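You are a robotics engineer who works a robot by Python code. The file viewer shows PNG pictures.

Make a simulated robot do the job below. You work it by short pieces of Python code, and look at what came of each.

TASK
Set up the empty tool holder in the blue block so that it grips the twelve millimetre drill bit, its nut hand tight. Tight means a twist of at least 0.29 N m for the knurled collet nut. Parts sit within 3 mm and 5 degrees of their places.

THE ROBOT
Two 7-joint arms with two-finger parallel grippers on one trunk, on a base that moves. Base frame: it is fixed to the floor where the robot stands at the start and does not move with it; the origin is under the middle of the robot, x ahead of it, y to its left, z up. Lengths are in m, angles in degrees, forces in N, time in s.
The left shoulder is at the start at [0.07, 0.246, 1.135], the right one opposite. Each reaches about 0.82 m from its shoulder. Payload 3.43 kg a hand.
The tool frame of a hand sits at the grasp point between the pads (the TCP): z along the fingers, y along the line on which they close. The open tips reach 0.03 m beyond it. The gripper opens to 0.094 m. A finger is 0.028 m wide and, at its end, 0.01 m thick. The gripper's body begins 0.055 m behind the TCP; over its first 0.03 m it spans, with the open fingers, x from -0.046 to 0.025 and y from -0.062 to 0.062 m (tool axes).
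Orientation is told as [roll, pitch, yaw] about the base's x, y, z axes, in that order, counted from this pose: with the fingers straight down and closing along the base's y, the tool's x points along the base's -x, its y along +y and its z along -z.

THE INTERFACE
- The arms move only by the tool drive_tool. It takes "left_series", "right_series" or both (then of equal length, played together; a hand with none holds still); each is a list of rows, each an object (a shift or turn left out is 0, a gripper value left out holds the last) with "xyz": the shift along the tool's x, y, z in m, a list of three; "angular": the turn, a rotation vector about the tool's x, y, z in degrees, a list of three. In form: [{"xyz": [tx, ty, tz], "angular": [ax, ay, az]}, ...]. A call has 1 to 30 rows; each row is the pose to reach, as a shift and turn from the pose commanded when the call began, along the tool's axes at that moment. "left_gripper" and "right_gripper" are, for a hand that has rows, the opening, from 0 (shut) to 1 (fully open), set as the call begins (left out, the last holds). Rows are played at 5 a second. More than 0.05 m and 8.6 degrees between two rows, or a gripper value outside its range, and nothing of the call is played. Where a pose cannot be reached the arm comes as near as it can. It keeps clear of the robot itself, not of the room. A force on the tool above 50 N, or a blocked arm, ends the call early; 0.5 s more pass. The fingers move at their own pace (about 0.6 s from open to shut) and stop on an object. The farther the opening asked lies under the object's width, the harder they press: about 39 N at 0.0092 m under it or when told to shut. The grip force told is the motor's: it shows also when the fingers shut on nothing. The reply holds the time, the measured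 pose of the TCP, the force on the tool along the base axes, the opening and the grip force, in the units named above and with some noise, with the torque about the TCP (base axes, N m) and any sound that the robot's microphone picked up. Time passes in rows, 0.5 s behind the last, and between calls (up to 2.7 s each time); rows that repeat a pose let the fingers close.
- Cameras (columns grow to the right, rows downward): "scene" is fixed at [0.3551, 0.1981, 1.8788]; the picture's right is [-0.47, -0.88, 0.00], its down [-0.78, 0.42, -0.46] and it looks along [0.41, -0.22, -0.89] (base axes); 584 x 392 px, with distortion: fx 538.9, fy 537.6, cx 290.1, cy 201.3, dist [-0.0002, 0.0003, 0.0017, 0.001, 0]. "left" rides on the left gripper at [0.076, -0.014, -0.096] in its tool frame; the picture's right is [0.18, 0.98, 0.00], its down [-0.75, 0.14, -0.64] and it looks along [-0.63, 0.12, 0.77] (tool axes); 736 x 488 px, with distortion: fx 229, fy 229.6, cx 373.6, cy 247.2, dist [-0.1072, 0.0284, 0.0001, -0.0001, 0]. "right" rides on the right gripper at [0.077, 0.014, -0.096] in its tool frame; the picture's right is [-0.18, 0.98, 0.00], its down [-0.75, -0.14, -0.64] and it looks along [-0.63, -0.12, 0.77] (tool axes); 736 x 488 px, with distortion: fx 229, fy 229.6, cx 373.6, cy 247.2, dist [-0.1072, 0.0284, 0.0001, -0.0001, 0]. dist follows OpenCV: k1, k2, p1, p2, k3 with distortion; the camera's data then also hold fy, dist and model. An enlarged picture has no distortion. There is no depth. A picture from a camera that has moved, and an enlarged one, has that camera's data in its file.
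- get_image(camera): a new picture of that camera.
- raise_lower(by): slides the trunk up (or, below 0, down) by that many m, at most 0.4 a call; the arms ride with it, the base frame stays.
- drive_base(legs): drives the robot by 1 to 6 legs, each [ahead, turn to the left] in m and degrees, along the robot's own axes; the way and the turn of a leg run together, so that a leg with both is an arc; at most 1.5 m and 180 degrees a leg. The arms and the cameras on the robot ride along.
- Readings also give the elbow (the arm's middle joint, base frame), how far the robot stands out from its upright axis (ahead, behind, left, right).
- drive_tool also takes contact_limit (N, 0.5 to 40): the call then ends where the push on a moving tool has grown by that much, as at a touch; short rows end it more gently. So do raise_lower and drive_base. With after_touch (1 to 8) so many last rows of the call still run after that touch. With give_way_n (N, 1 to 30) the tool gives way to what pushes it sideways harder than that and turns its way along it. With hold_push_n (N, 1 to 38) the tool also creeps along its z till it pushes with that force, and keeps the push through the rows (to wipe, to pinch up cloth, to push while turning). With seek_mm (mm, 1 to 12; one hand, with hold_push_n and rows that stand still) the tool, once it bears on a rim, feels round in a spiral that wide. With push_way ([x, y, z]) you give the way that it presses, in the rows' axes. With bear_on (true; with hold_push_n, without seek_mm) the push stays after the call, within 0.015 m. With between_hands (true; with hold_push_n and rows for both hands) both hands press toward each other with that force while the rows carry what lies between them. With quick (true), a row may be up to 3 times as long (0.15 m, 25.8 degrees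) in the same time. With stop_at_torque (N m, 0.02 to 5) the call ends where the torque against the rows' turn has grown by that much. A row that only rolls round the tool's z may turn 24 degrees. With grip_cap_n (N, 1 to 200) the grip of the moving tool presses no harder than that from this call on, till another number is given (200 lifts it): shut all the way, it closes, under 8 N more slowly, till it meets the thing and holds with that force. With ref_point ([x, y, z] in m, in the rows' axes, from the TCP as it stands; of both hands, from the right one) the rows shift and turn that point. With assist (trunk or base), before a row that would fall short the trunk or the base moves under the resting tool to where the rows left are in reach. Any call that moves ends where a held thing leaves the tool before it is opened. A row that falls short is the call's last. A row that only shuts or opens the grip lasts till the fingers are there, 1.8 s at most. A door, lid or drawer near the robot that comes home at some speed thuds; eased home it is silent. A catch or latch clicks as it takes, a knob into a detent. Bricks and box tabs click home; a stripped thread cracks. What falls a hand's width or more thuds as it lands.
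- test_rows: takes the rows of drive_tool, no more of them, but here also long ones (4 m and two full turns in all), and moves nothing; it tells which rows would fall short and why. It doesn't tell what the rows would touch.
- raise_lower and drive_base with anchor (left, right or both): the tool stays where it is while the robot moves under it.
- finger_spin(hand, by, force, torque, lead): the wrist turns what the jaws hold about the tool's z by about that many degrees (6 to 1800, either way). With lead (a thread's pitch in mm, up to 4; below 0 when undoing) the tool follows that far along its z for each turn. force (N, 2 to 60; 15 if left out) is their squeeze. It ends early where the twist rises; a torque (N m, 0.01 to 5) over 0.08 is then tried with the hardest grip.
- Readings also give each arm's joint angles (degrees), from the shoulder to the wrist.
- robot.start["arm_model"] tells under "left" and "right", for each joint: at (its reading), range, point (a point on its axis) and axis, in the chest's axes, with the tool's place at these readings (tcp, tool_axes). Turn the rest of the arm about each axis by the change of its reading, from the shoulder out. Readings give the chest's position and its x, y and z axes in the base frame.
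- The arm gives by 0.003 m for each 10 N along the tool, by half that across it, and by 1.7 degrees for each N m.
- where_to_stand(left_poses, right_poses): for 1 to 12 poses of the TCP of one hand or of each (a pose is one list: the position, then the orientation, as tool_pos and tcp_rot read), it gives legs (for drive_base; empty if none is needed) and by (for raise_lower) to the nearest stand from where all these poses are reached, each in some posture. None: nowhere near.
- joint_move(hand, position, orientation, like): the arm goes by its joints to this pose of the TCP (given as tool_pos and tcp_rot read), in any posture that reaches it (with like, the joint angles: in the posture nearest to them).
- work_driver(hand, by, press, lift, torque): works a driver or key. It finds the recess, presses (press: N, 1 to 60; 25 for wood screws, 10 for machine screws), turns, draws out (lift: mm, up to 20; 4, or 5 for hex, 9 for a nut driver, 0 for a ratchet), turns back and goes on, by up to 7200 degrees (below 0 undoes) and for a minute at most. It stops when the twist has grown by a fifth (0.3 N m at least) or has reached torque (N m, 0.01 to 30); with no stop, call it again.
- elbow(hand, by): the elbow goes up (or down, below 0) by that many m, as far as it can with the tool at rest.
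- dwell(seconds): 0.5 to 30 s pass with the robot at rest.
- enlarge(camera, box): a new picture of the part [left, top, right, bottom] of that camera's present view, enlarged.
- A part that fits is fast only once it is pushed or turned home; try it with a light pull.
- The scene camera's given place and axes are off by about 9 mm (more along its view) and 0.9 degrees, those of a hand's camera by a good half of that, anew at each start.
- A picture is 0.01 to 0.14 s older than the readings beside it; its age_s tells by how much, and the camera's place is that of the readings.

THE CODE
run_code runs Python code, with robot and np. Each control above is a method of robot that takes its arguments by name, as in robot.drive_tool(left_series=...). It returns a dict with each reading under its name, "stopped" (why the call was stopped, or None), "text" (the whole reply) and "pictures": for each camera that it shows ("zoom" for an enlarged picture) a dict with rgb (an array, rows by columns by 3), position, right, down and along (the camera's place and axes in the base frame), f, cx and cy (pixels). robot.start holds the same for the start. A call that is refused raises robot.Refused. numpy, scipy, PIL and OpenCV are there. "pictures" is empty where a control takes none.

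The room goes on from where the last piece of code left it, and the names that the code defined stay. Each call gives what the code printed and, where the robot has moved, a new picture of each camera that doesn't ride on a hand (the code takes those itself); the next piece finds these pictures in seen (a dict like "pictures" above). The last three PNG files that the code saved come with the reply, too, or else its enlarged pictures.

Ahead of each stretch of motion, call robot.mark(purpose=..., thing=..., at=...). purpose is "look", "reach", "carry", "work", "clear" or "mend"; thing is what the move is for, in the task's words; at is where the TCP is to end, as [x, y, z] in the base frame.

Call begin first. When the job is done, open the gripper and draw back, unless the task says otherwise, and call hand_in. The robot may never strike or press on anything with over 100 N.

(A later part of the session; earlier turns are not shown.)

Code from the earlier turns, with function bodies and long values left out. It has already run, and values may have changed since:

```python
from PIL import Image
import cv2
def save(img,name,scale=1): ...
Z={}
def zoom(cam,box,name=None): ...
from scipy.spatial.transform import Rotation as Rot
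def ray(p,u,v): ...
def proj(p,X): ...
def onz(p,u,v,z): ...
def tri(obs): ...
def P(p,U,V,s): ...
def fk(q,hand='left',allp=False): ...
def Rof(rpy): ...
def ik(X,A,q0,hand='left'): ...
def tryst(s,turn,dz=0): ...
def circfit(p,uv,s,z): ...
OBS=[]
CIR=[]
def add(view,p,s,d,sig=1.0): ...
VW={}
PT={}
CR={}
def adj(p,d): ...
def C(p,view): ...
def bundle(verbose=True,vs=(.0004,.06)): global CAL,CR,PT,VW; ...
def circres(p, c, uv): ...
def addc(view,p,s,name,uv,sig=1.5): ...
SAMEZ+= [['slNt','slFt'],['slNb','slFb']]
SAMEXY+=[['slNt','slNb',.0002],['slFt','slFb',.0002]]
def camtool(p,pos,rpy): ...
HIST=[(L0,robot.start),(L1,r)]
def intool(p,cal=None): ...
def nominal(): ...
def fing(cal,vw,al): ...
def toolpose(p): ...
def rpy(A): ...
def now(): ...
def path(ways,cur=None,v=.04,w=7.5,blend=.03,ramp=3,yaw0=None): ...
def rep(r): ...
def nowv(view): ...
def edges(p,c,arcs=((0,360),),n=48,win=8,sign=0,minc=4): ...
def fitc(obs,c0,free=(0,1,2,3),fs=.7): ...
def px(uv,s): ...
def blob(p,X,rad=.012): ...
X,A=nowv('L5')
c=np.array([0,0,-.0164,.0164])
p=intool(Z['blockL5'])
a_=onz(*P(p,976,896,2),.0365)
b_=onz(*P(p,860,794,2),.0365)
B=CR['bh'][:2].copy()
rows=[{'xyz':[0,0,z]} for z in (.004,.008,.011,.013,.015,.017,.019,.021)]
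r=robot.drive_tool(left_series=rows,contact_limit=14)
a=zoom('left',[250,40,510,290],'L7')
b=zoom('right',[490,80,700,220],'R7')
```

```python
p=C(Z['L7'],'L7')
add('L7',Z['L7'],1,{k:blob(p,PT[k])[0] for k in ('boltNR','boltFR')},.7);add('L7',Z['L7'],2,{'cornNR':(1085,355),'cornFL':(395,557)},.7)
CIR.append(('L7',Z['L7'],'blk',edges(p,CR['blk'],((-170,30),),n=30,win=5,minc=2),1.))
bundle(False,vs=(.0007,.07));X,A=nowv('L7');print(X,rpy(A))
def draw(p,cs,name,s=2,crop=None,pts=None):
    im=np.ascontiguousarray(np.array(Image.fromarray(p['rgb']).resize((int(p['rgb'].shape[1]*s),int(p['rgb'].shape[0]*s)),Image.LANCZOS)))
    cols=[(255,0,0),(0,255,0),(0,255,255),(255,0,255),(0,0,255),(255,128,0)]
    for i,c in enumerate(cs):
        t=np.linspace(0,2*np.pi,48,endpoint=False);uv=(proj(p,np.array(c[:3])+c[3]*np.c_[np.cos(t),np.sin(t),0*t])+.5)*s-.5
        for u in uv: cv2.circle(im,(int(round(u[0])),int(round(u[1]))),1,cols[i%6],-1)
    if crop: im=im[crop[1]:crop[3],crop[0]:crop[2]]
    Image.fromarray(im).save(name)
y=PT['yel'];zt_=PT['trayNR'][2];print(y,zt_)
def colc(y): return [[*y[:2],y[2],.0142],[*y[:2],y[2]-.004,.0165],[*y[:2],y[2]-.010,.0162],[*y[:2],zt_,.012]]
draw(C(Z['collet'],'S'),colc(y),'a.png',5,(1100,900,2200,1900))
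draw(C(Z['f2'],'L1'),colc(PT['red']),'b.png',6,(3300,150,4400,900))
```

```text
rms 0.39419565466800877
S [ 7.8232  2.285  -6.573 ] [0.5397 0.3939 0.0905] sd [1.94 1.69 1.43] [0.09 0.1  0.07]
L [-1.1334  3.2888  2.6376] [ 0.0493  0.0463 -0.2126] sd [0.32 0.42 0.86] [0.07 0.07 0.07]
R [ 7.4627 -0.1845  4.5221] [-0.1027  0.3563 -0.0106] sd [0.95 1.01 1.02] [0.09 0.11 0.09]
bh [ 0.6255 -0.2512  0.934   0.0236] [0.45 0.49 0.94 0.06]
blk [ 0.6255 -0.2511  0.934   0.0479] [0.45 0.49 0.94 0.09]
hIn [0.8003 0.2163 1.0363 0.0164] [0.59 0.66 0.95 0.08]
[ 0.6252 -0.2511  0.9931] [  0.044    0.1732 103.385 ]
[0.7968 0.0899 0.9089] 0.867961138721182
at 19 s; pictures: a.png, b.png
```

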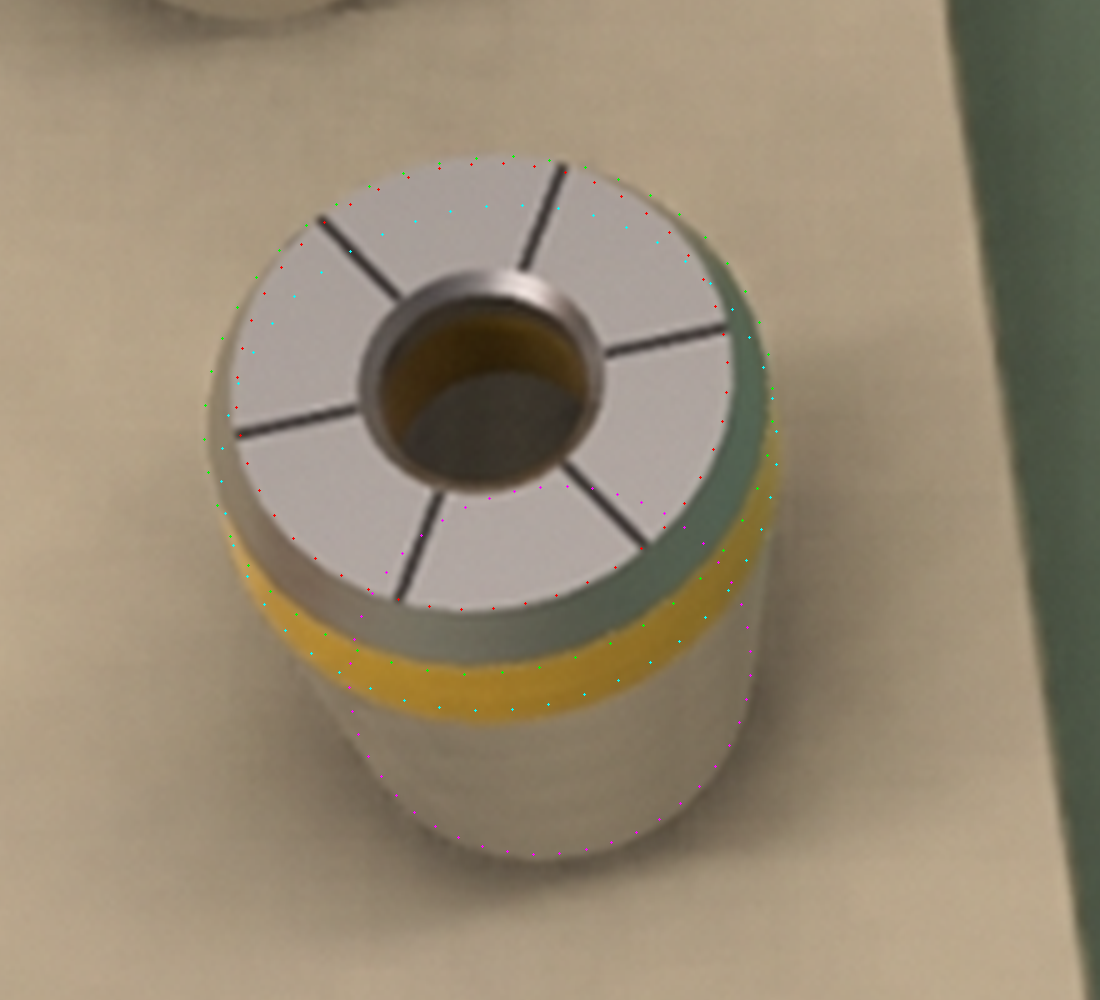

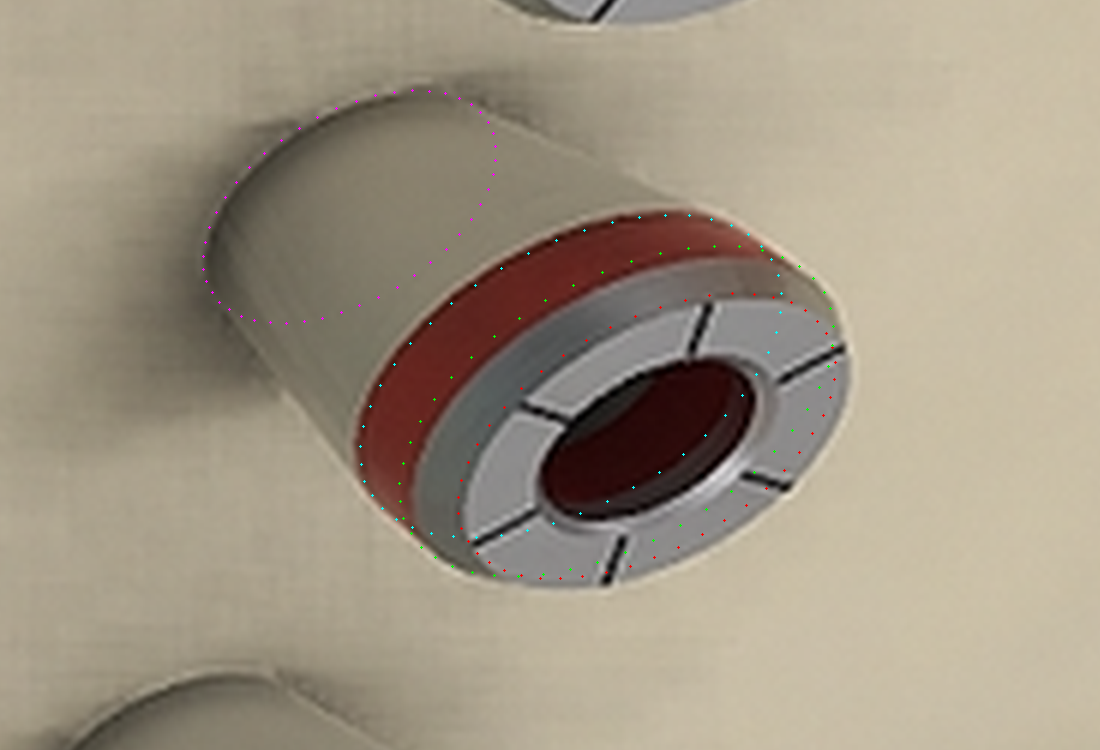

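```python
cur=nowv('L7');y=PT['yel']
rows=[{}]+path([[cur[0][0],cur[0][1],1.07,103.4],[0.76,-0.10,1.04,125],[y[0],y[1],0.958,150]],cur=cur,blend=[.025,.12])
t=robot.test_rows(left_series=rows)['text'];print(len(rows),t)
if 'every row' in t:
    robot.mark(purpose='clear',thing='tool holder',at=[0.625,-0.251,1.06])
    r=robot.drive_tool(left_series=[{}],left_gripper=0.6);print(r['stopped'],r['left_width'])
    robot.mark(purpose='reach',thing='12 mm collet (yellow band)',at=[y[0],y[1],0.9285])
    r=robot.drive_tool(left_series=rows[1:]);rep(r)
    L8=robot.get_image(camera='left')['pictures']['left'];HIST.append((L8,r))
    a=zoom('left',[305,130,445,225],'L8');b=zoom('right',[490,80,700,220],'R8')
    save(L8['rgb'],'l.png',2);save(a['rgb'],'a.png',2);save(b['rgb'],'b.png',2)
```

```text
15 every row is in reach
None 0.0569
stopped: None
time: 23.9
left_tool_pos: [0.7944, 0.0906, 0.9592]
left_tcp_rot: [-0.1, 0.2, 150.2]
left_ft_force: [-0.4, 0.1, 0.2]
left_moment: [0.02, 0.01, 0.05]
left_width: 0.0569
left_gripper_force: 0.1
left_joint angles: [82.8, 119.5, 96.6, 123.8, 59.0, 106.9, -16.3]
left_elbow: [0.5462, 0.315, 1.1585]
left joints allow a turn about the tool's z of: [160.0, -230.0]
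chest position: [0.2292, -0.0897, 1.1394]
cam-based [0.7956 0.0917 0.9603] [ -0.0415   0.1583 150.1104]
at 24 s; pictures: scene, l.png, a.png, b.png
```

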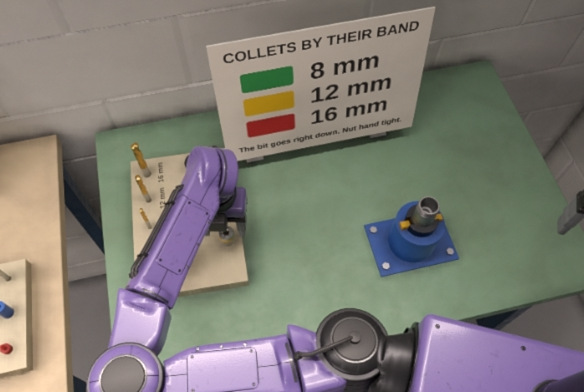

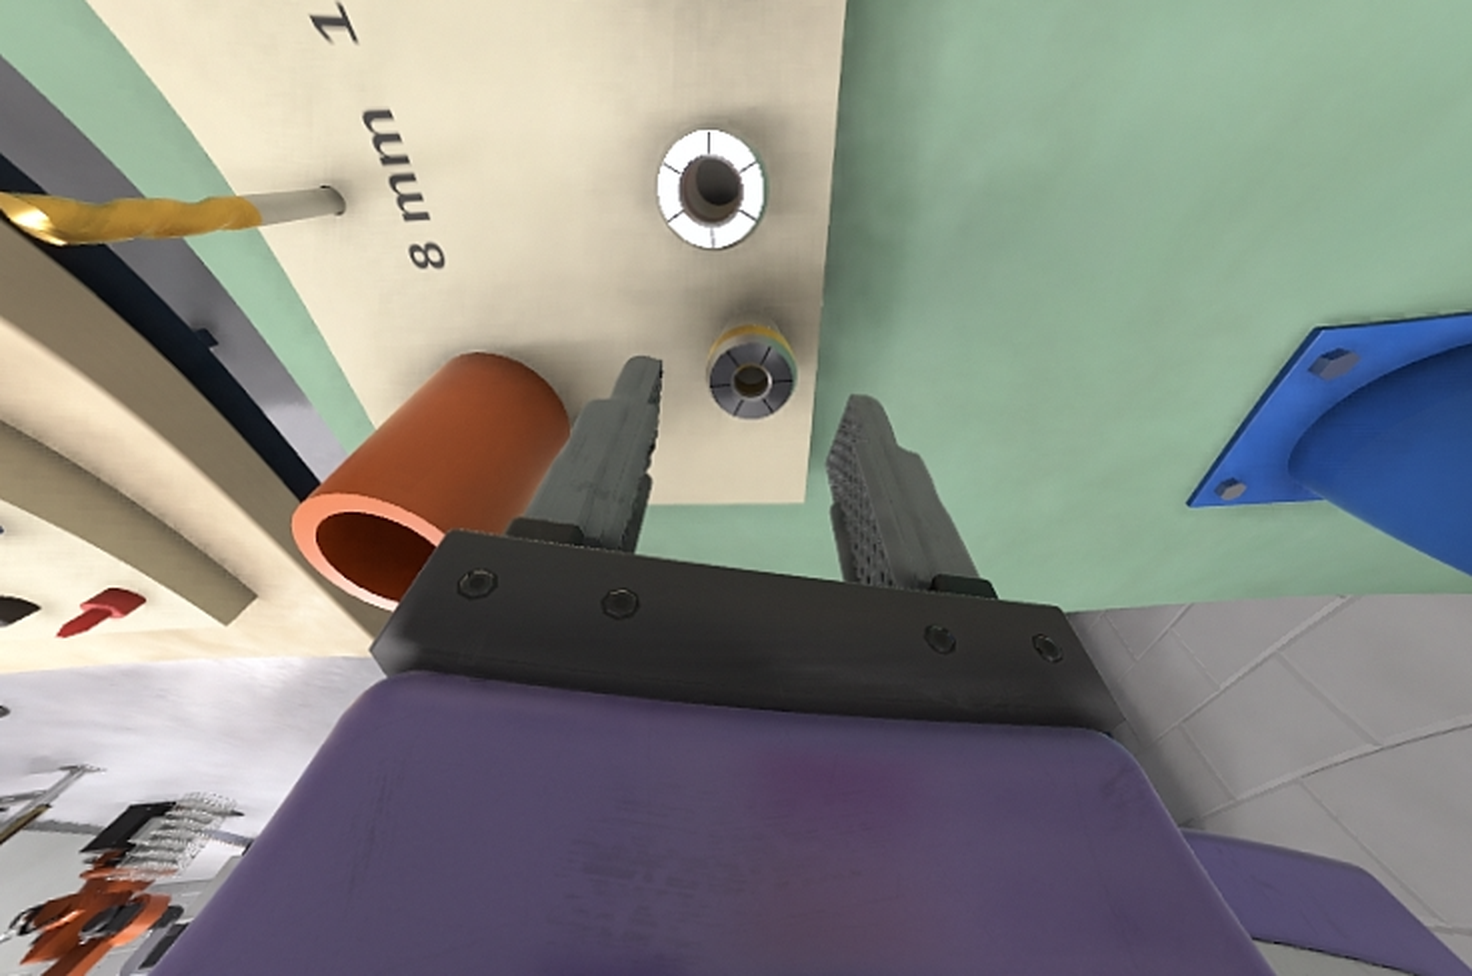

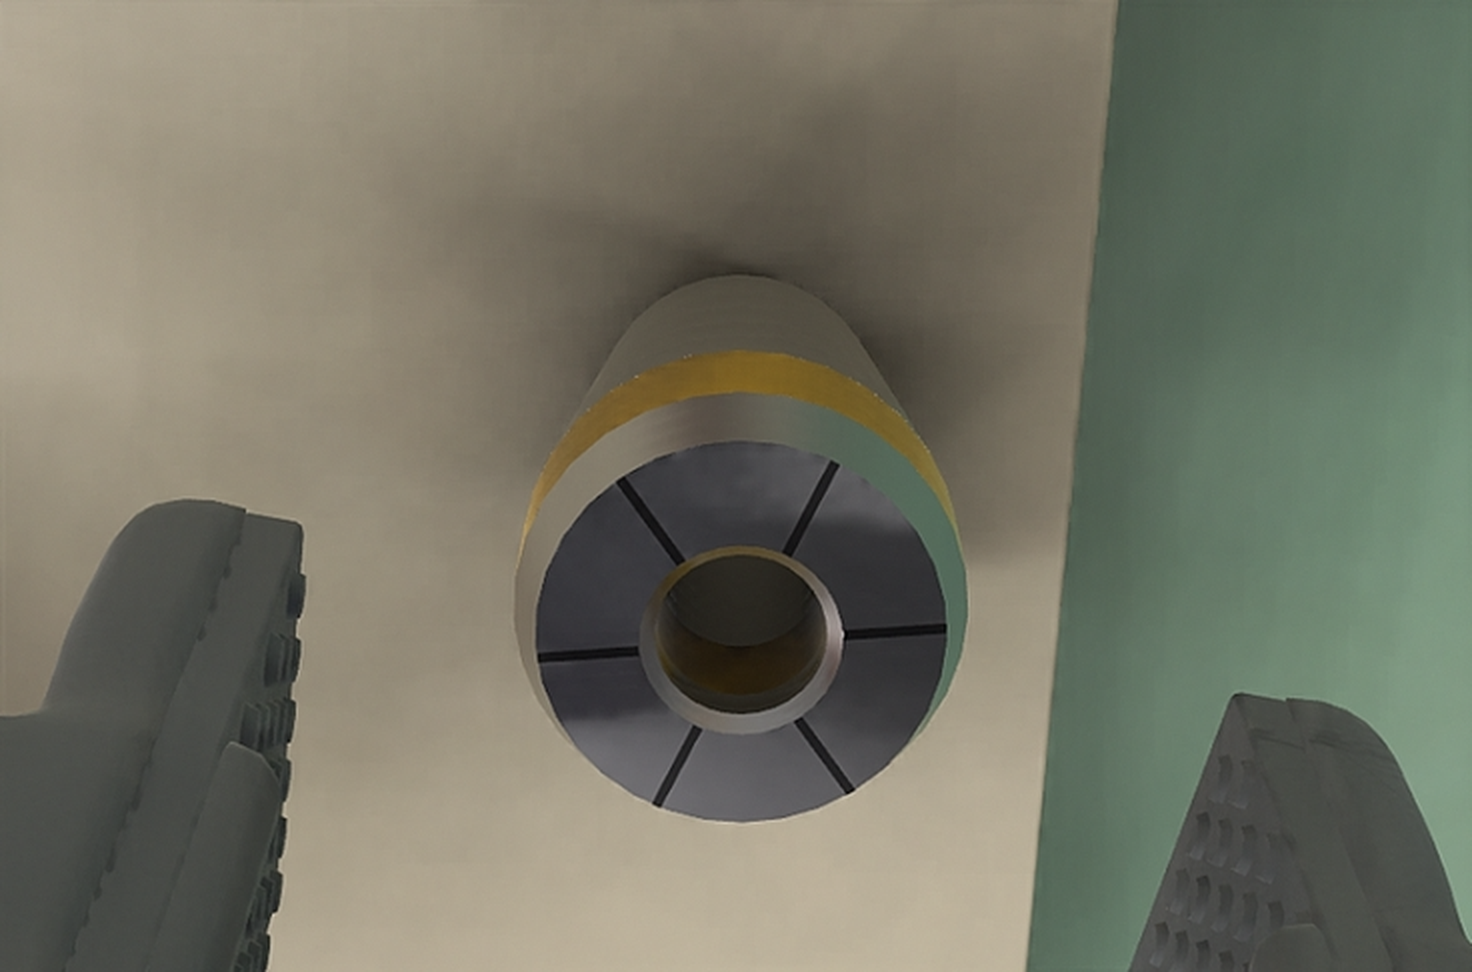

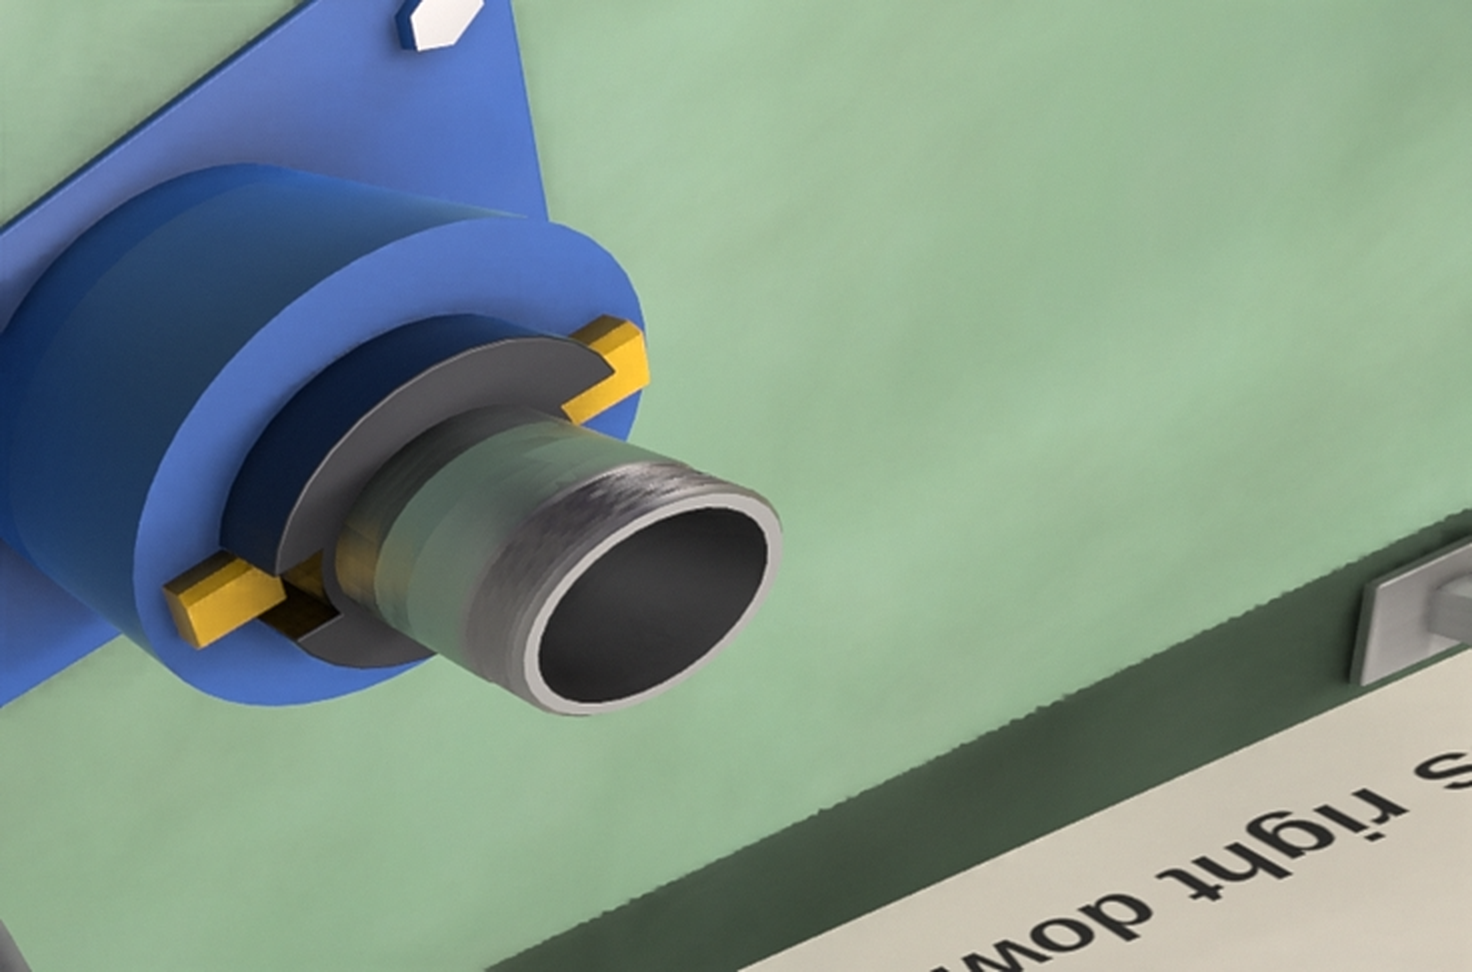

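```python
zs=zoom('scene',[385,185,482,250],'S8');zr=zoom('left',[300,50,450,270],'L8b')
CR['yelT']=np.r_[PT['yel'],.0145];CR['hM']=np.array([*B,1.0092,.0164]);CR['redT']=np.r_[PT['red'],.0145]
for v,nm,k,win,arcs in (('L8','L8','yelT',12,((0,360),)),('S','collet','yelT',3,((100,260),)),('L2','colL2','yelT',6,((0,180),)),('L8','L8b','redT',4,((0,360),)),('R8','R8','hM',5,((0,360),)),('S','S8','hM',3,((0,360),)),('R8','R8','blk',5,((115,235),(275,320)))):
    p=C(Z[nm],v);e_=edges(p,CR[k],arcs,n=24,win=win,minc=2,sign={'hM':1,'redT':-1}.get(k,0));print(v,k,fitc([(p,e_)],CR[k],(0,1,3)));CIR.append((v,Z[nm],k,e_,1.))
add('L8',L8,2,{'trayNR':(804,502),'cornFL':(1318,330),'cornNL':(1193,505),'boltFL':(1340,361),'boltNL':(1233,488)},.7)
SAMEZ.append(['yel','yelT','redT']);SAMEXY+=[['yel','yelT',.0001],['red','redT',.0001]]
bundle(False,vs=(.0007,.07));X,A=nowv('L8');print(X,rpy(A),A.T@(CR['yelT'][:3]-X))
```

```text
L8 yelT (array([0.7964, 0.0912, 0.9089, 0.0147]), 0.18, 23)
S yelT (array([0.797 , 0.0899, 0.9089, 0.0145]), 0.1, 10)
L2 yelT (array([0.7967, 0.0899, 0.9089, 0.0145]), 0.13, 12)
L8 redT (array([0.8561, 0.0829, 0.9089, 0.0147]), 0.1, 12)
R8 hM (array([ 0.6243, -0.2519,  1.0092,  0.0164]), 0.11, 23)
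S hM (array([ 0.6251, -0.2506,  1.0092,  0.0164]), 0.09, 23)
R8 blk (array([ 0.6249, -0.2525,  0.934 ,  0.0478]), 0.08, 11)
rms 0.6464680922827895
S [ 7.9439  2.4732 -6.8274] [0.5496 0.3739 0.1136] sd [1.87 1.56 1.35] [0.08 0.1  0.06]
L [-1.1258  3.2315  2.7071] [ 0.0288  0.049  -0.1765] sd [0.31 0.42 0.81] [0.07 0.06 0.06]
R [ 7.739  -0.5837  4.3384] [-0.1095  0.3744  0.008 ] sd [0.86 0.92 0.94] [0.08 0.1  0.09]
  out L8 cornFL [ 3.133  -1.4289]
bh [ 0.6256 -0.2511  0.9337  0.0236] [0.43 0.46 0.88 0.06]
blk [ 0.6256 -0.251   0.9336  0.0479] [0.43 0.46 0.88 0.08]
hIn [0.8004 0.2165 1.0365 0.0164] [0.51 0.57 0.88 0.08]
hM [ 0.6252 -0.2506  1.0087  0.0164] [0.47 0.48 0.95 0.06]
redT [0.8557 0.082  0.9099 0.0145] [0.51 0.53 0.92 0.09]
yelT [0.7966 0.0902 0.9099 0.0145] [0.45 0.48 0.91 0.05]
[0.7952 0.0911 0.9599] [  0.0122   0.1605 150.082 ] [0.0015 0.     0.0499]
at 24 s; pictures: 099_zoom.png, 100_zoom.png
```

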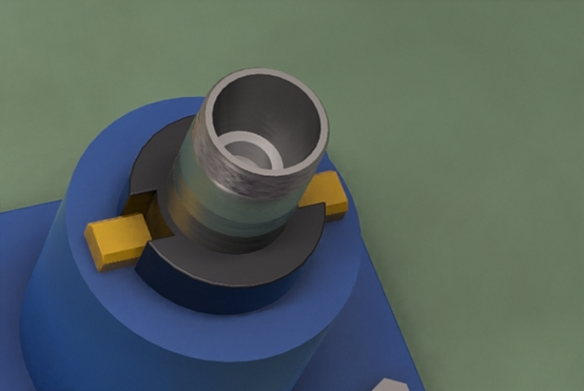

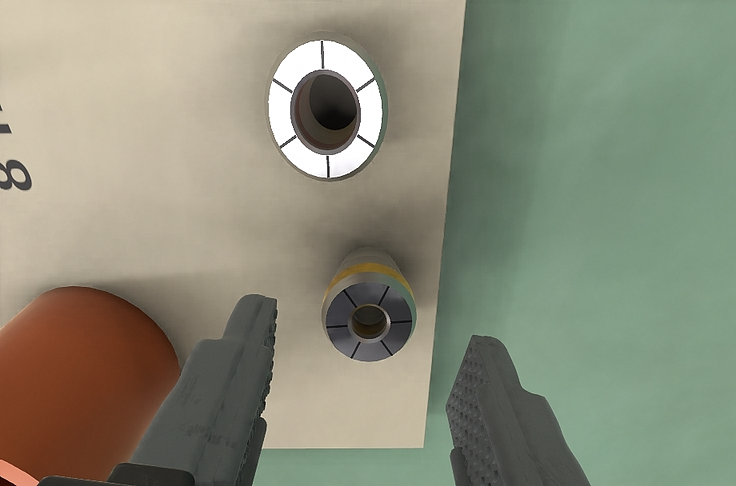

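```python
y=CR['yelT']
rows=path([[y[0],y[1],y[2]+.0197,150]],cur=nowv('L8'),v=.012,ramp=2)
r=robot.drive_tool(left_series=rows);rep(r)
a=zoom('left',[305,150,445,255],'L9');HIST.append((a,r))
def collet_in_hand(a,c=(0,0,.0197,.0145)):
    p=intool(a);c=np.array(c)
    for win in (10,4): 
        c,e_,n=fitc([(p,edges(p,c,win=win,sign=1))],c,(0,1,2))
    return c,e_,n
c=collet_in_hand(a);print(c);draw(intool(a),[c[0]],'a.png')
```

```text
stopped: None
time: 25.1
left_tool_pos: [0.7981, 0.0914, 0.9273]
left_tcp_rot: [-0.1, 0.2, 150.2]
left_ft_force: [-0.5, -0.2, 0.6]
left_moment: [-0.02, -0.02, -0.02]
left_width: 0.0569
left_gripper_force: 0.0
left_joint angles: [83.5, 118.7, 90.7, 123.0, 58.4, 101.1, -13.7]
left_elbow: [0.5519, 0.3153, 1.1521]
left joints allow a turn about the tool's z of: [160.0, -230.0]
chest position: [0.2293, -0.0897, 1.1395]
cam-based [0.7971 0.0908 0.9294] [ -0.0115   0.1025 150.1443]
(array([-0.0011,  0.0015,  0.0186,  0.0145]), 0.14, 48)
at 25 s; pictures: scene, a.png
```

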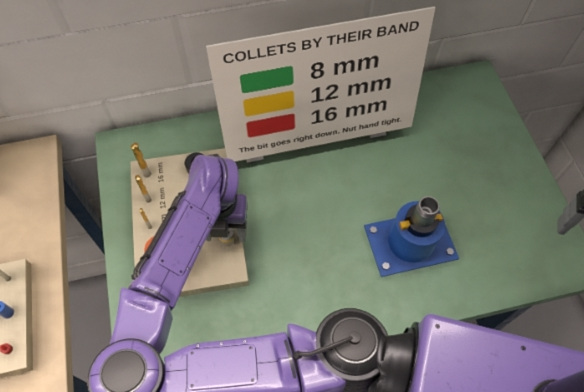

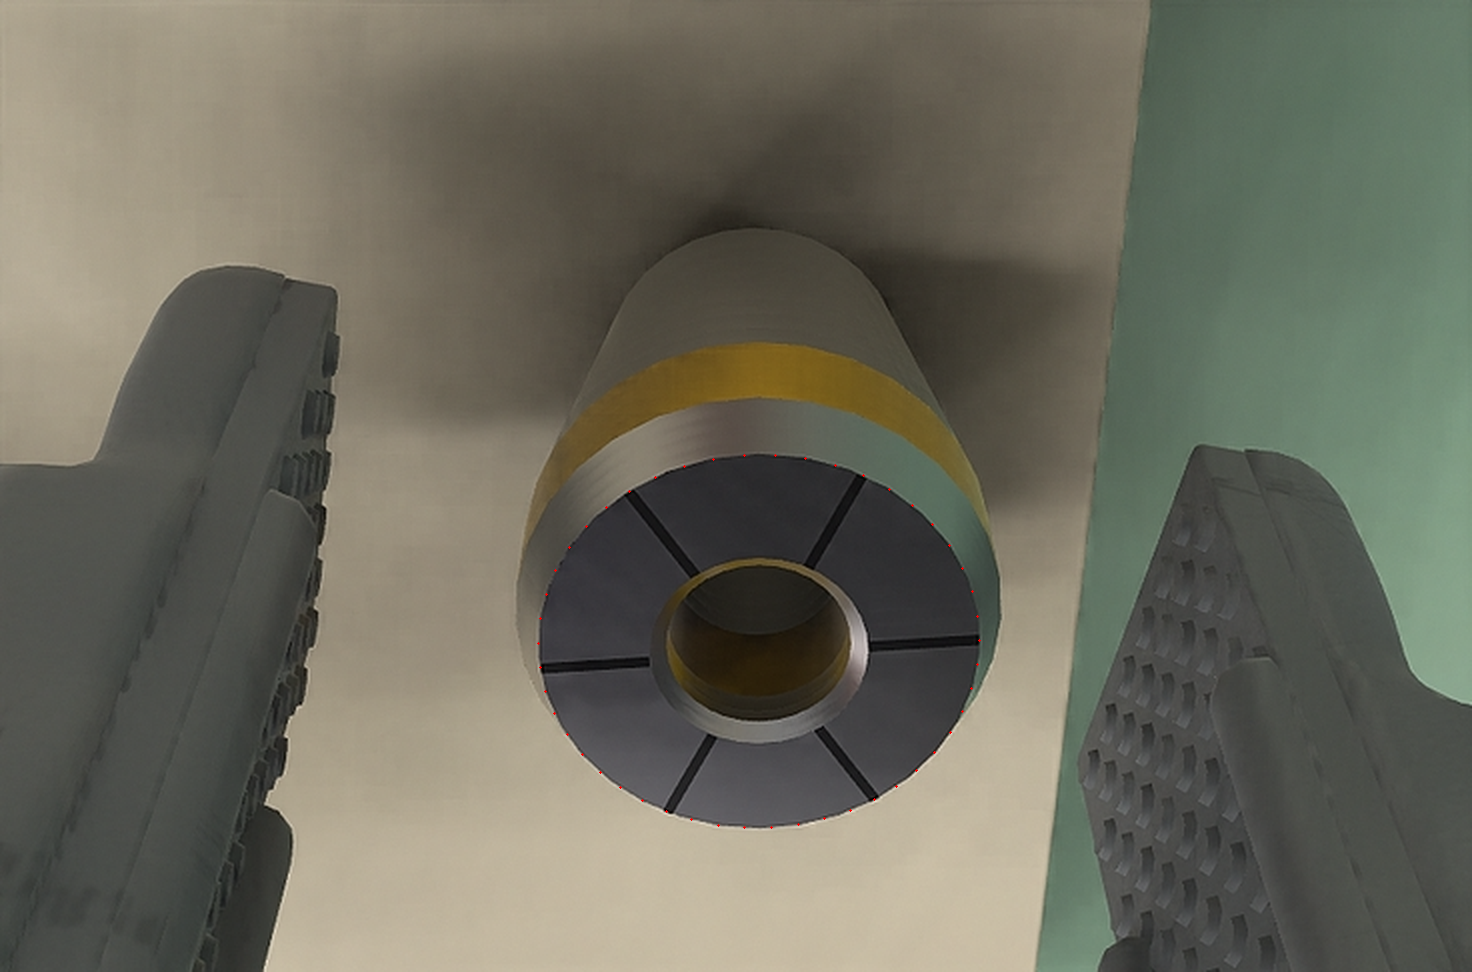

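```python
r=robot.drive_tool(left_series=[{'xyz':[-.0007,.001,-.001]}],left_gripper=0.0,grip_cap_n=20);rep(r)
a=zoom('left',[305,150,445,255],'L10');HIST.append((a,r));c=collet_in_hand(a);print(c);draw(intool(a),[c[0]],'a.png')
def avgnow(r):
    X,A=now();return (X+np.array(r['left_tool_pos']))/2,Rot.from_matrix([A,Rof(r['left_tcp_rot'])]).mean().as_matrix()
cur=avgnow(r);H=CR['hM']
rows=path([[cur[0][0],cur[0][1],1.0,150],[0.76,-0.11,1.085,140],[H[0],H[1],1.082,130]],cur=cur,blend=[.035,.12],v=.036)
print(len(rows),robot.test_rows(left_series=rows)['text'])
```

```text
stopped: None
time: 26.3
left_tool_pos: [0.7956, 0.0884, 0.9286]
left_tcp_rot: [0.0, 0.2, 150.2]
left_ft_force: [0.5, -0.2, 0.5]
left_moment: [0.05, -0.01, -0.02]
left_width: 0.0312
left_gripper_force: 17.3
left_joint angles: [83.6, 118.6, 90.9, 123.2, 58.4, 101.5, -13.6]
left_elbow: [0.547, 0.3174, 1.1517]
left joints allow a turn about the tool's z of: [160.0, -230.0]
chest position: [0.2292, -0.0896, 1.1394]
cam-based [0.7959 0.0887 0.9303] [ -0.0165   0.2168 150.2325]
(array([-0.0011,  0.0002,  0.0199,  0.0145]), 0.17, 36)
16 every row is in reach
at 26 s; pictures: scene, a.png
```

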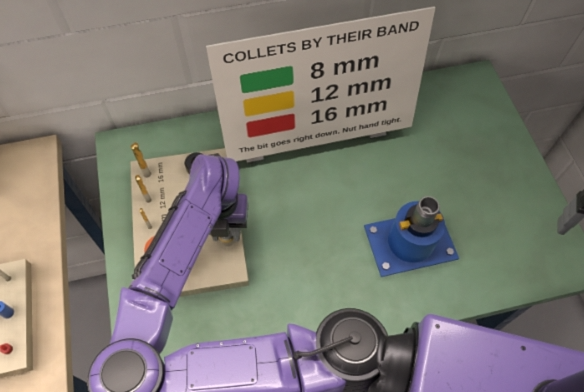

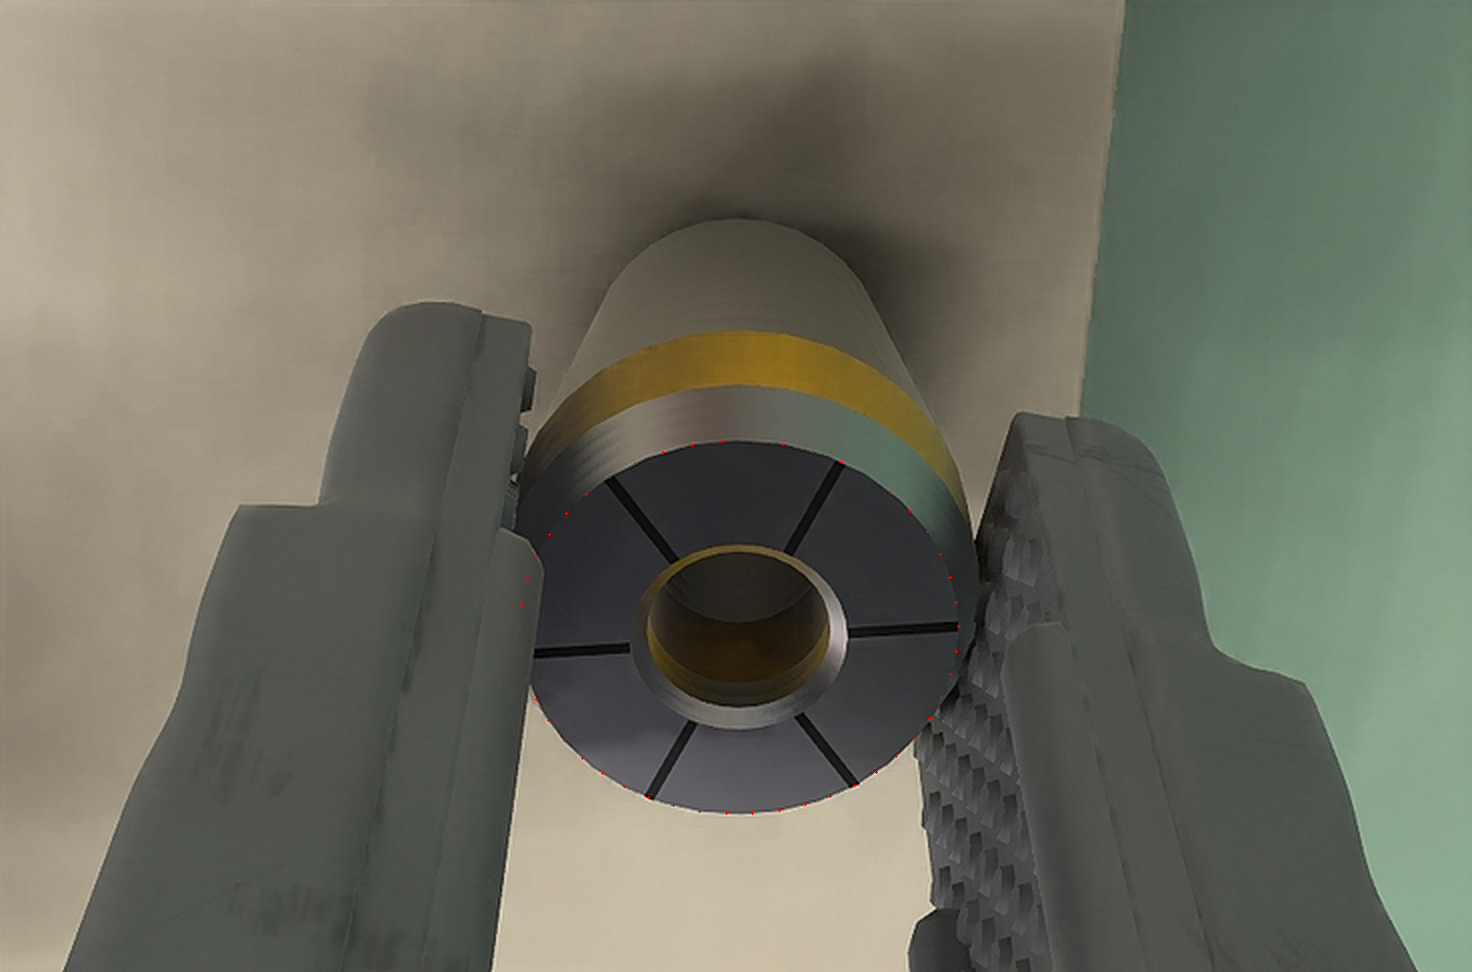

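```python
robot.mark(purpose='carry',thing='12 mm collet (yellow band)',at=[H[0],H[1],1.039])
tg=H[:3]-Rof([0,0,130])@np.array([-.0011,0,0])
rows=path([[cur[0][0],cur[0][1],1.0,150],[0.76,-0.11,1.085,140],[tg[0],tg[1],1.082,130]],cur=cur,blend=[.035,.12],v=.036)
r=robot.drive_tool(left_series=rows);rep(r)
a=zoom('left',[305,140,445,255],'L11');HIST.append((a,r));c=collet_in_hand(a,c[0]);print(c);draw(intool(a),[c[0]],'a.png')
b=zoom('left',[260,40,490,250],'L11b');save(b['rgb'],'b.png',2)
b=zoom('right',[490,80,700,220],'R11');save(b['rgb'],'c.png',2)
```

```text
stopped: None
time: 30.0
left_tool_pos: [0.6248, -0.2518, 1.0803]
left_tcp_rot: [0.0, -0.4, 130.2]
left_ft_force: [-0.1, -0.5, -1.8]
left_moment: [0.0, -0.01, -0.03]
left_width: 0.0313
left_gripper_force: 17.5
left_joint angles: [89.6, 47.7, 113.5, 119.3, 45.7, 143.0, 10.6]
left_elbow: [0.7384, 0.04, 1.1496]
left joints allow a turn about the tool's z of: [190.0, -170.0]
chest position: [0.2293, -0.0899, 1.139]
cam-based [ 0.6258 -0.2532  1.0799] [ -0.0402  -0.1875 130.2023]
(array([-0.001 ,  0.0001,  0.0198,  0.0145]), 0.18, 32)
at 30 s; pictures: scene, a.png, b.png, c.png
```

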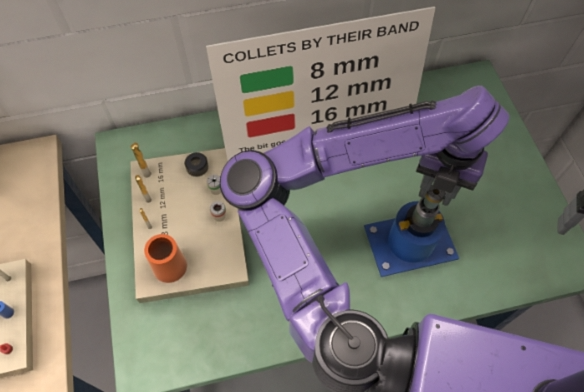

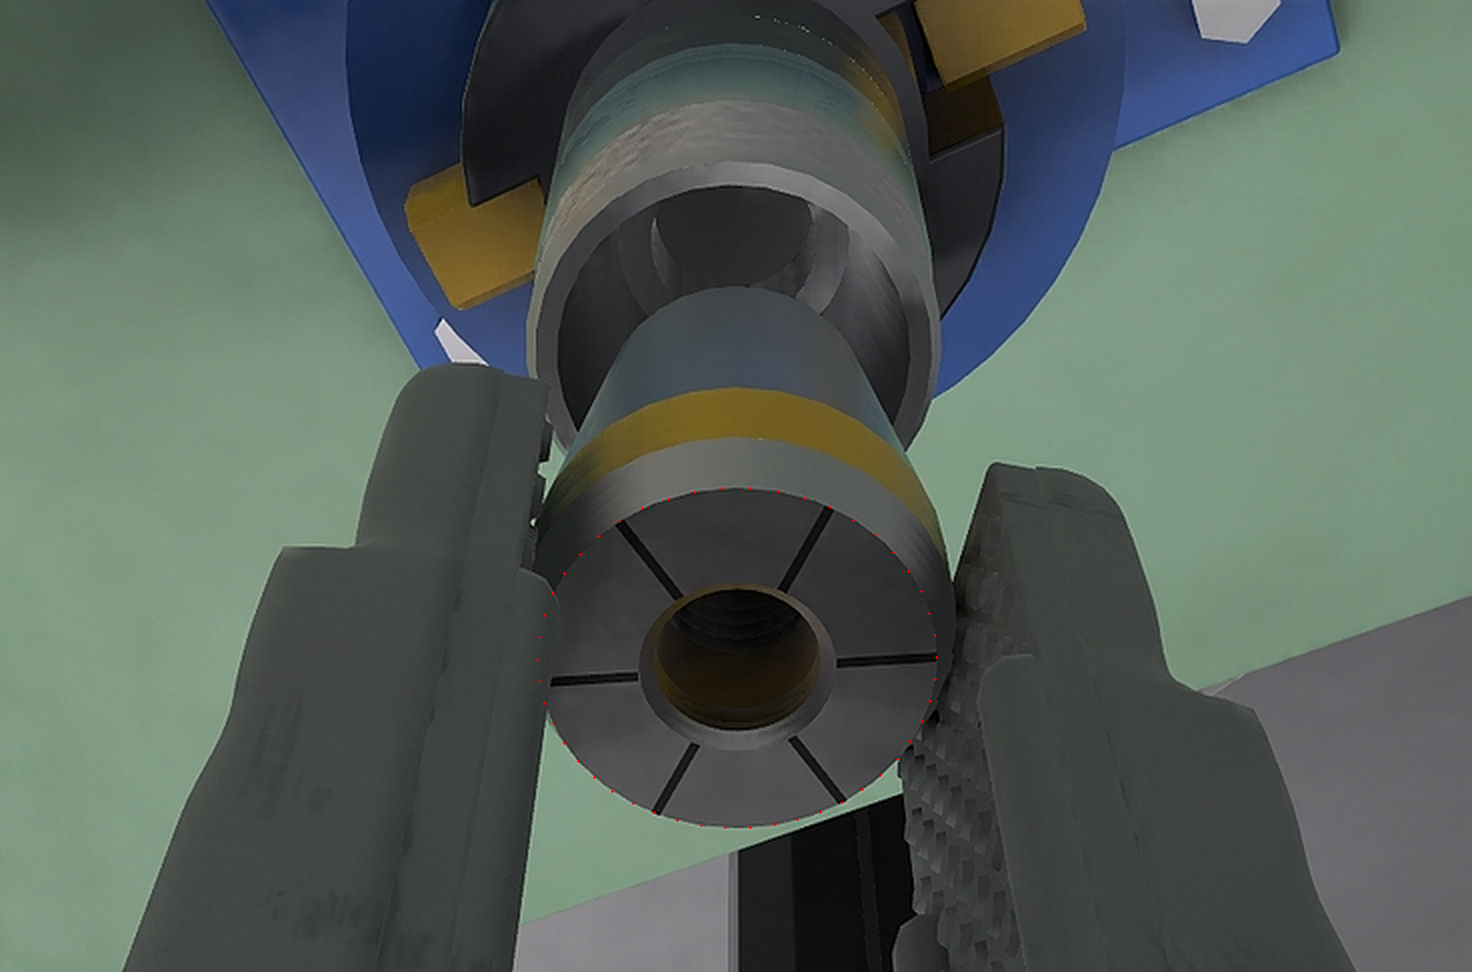

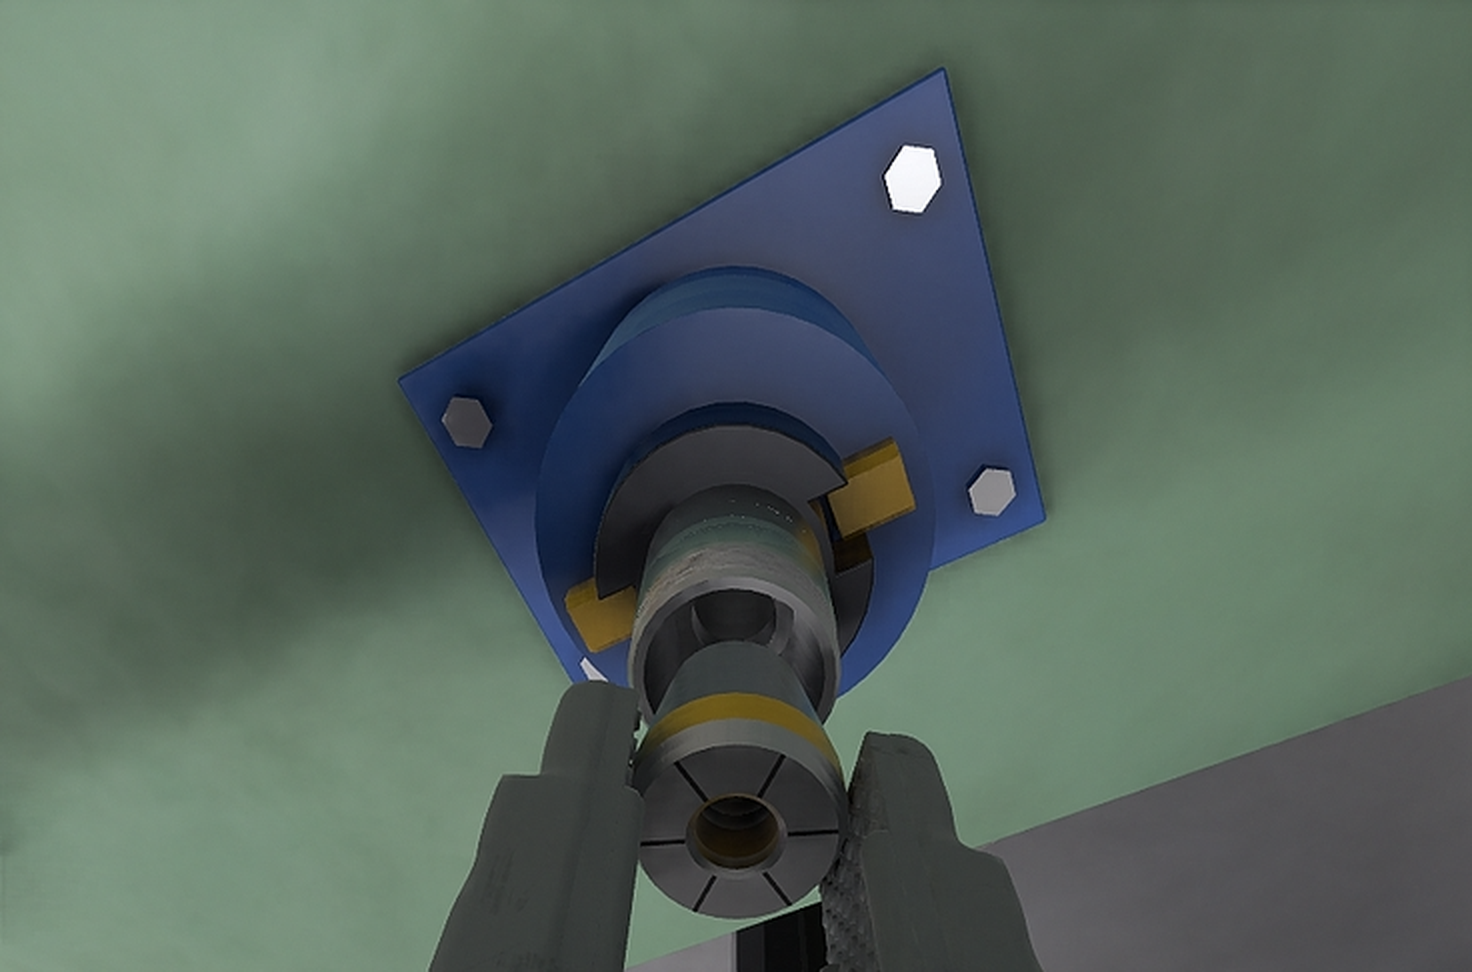

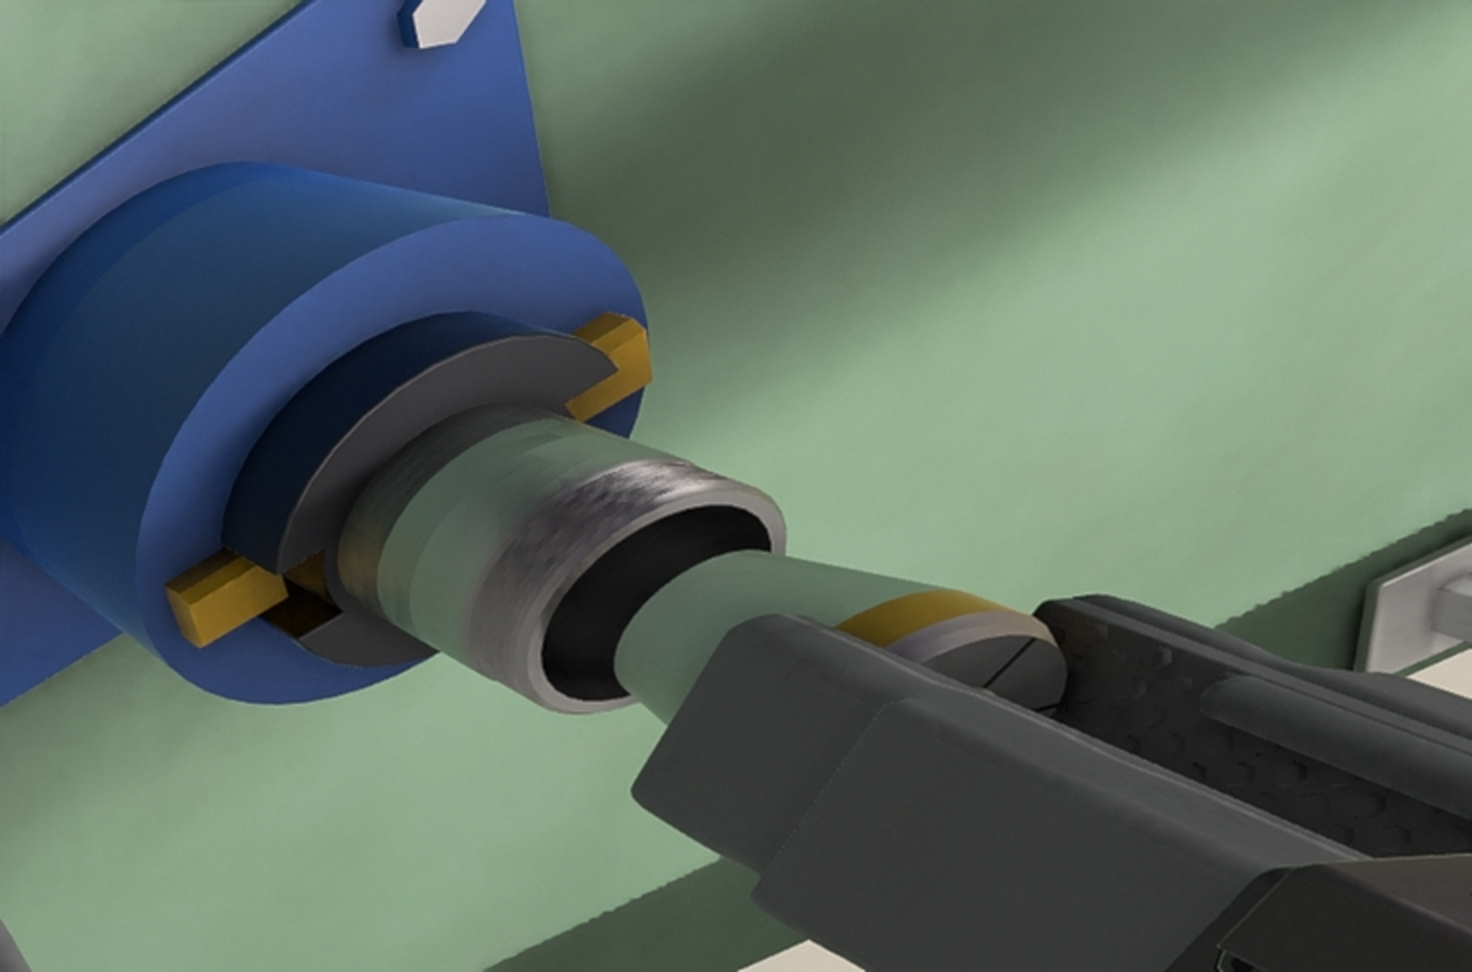

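```python
OBS[:]=[o for o in OBS if not (o[0]=='L8' and o[2]!='trayNR')]
p=C(Z['L11b'],'L11')
add('L11',Z['L11b'],1,{k:blob(p,PT[k])[0] for k in ('boltNR','boltFR','boltFL')},.7)
CIR.append(('L11',Z['L11b'],'blk',edges(p,CR['blk'],((-150,50),),n=30,win=5,minc=1),1.))
p=C(Z['L11'],'L11');c_=fitc([(p,px([(556,360),(610,236),(735,186),(860,240),(910,365)],2))],CR['hM'],(0,1))[0]
e_=edges(p,c_,((-150,50),),n=36,win=4,sign=1,minc=1);print(fitc([(p,e_)],c_,(0,1,3)));CIR.append(('L11',Z['L11'],'hM',e_,1.))
p=intool(Z['L9']);CIR.append(('L9',Z['L9'],'yelT',edges(p,np.array([-0.0011,0.0015,0.0186,0.0145]),n=20,win=4,sign=1),1.))
bundle(False,vs=(.0007,.07));X,A=nowv('L11');print(X,rpy(A),A.T@(CR['hM'][:3]-X))
```

```text
(array([ 0.6257, -0.2526,  1.0087,  0.0165]), 0.19, 20)
rms 0.6298760251219855
S [ 8.915   2.893  -7.3851] [0.5867 0.3348 0.0763] sd [1.64 1.52 1.26] [0.08 0.09 0.06]
L [-1.1549  3.1565  2.4483] [-0.0087  0.0404 -0.2229] sd [0.31 0.41 0.78] [0.06 0.06 0.07]
R [ 7.4016 -0.227   4.1878] [-0.1353  0.3911  0.0039] sd [0.84 0.92 0.9 ] [0.08 0.1  0.09]
bh [ 0.6257 -0.2514  0.934   0.0236] [0.41 0.43 0.87 0.06]
blk [ 0.6257 -0.2514  0.934   0.0479] [0.41 0.43 0.87 0.08]
hIn [0.8002 0.2163 1.0367 0.0164] [0.49 0.53 0.87 0.08]
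hM [ 0.6252 -0.251   1.0092  0.0164] [0.41 0.43 0.87 0.05]
redT [0.8556 0.0819 0.9101 0.0145] [0.48 0.48 0.91 0.09]
yelT [0.7966 0.09   0.9101 0.0145] [0.42 0.43 0.9  0.05]
[ 0.6252 -0.2516  1.0802] [ -0.053   -0.2702 130.1859] [-0.0002 -0.0004  0.071 ]
at 30 s; pictures: none, as the robot has not moved
```

```python
H=CR['hM'];tg=H[:3]-Rof([0,0,130])@np.array([-.001,0.0001,0])
cur=nowv('L11');rows=path([[tg[0],tg[1],1.062,130.1],[tg[0],tg[1],1.0365,130.1]],cur=cur,v=.005,ramp=2,blend=.005)
r=robot.drive_tool(left_series=rows,contact_limit=5);rep(r)
a=zoom('left',[305,140,445,255],'L12');HIST.append((a,r));c=collet_in_hand(a,c[0]);print(c);draw(intool(a),[c[0]],'a.png')
b=zoom('right',[490,80,700,220],'R12');save(b['rgb'],'c.png',2)
```

```text
stopped: stopped in row 10 (left hand): the force on the tool changed by as much as was asked; the commanded pose now lies on the row's line, as far along as the tool got
time: 32.7
left_tool_pos: [0.6274, -0.2518, 1.0413]
left_tcp_rot: [-0.2, 0.0, 129.7]
left_ft_force: [0.0, -0.7, -2.3]
left_moment: [0.02, 0.01, 0.02]
left_width: 0.0313
left_gripper_force: 17.4
left_joint angles: [83.9, 49.1, 112.8, 122.2, 44.1, 137.6, 13.7]
left_elbow: [0.7392, 0.0474, 1.1276]
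left joints allow a turn about the tool's z of: [200.0, -180.0]
chest position: [0.2292, -0.0898, 1.1389]
stopped in row 10 (left hand): the force on the tool changed by as much as was asked; the commanded pose now lies on the row's line, as far along as the tool got
cam-based [ 0.6256 -0.253   1.0415] [ -0.1823   0.056  129.6134]
(array([-0.0009,  0.    ,  0.0196,  0.0145]), 0.22, 33)
at 33 s; pictures: scene, a.png, c.png
```

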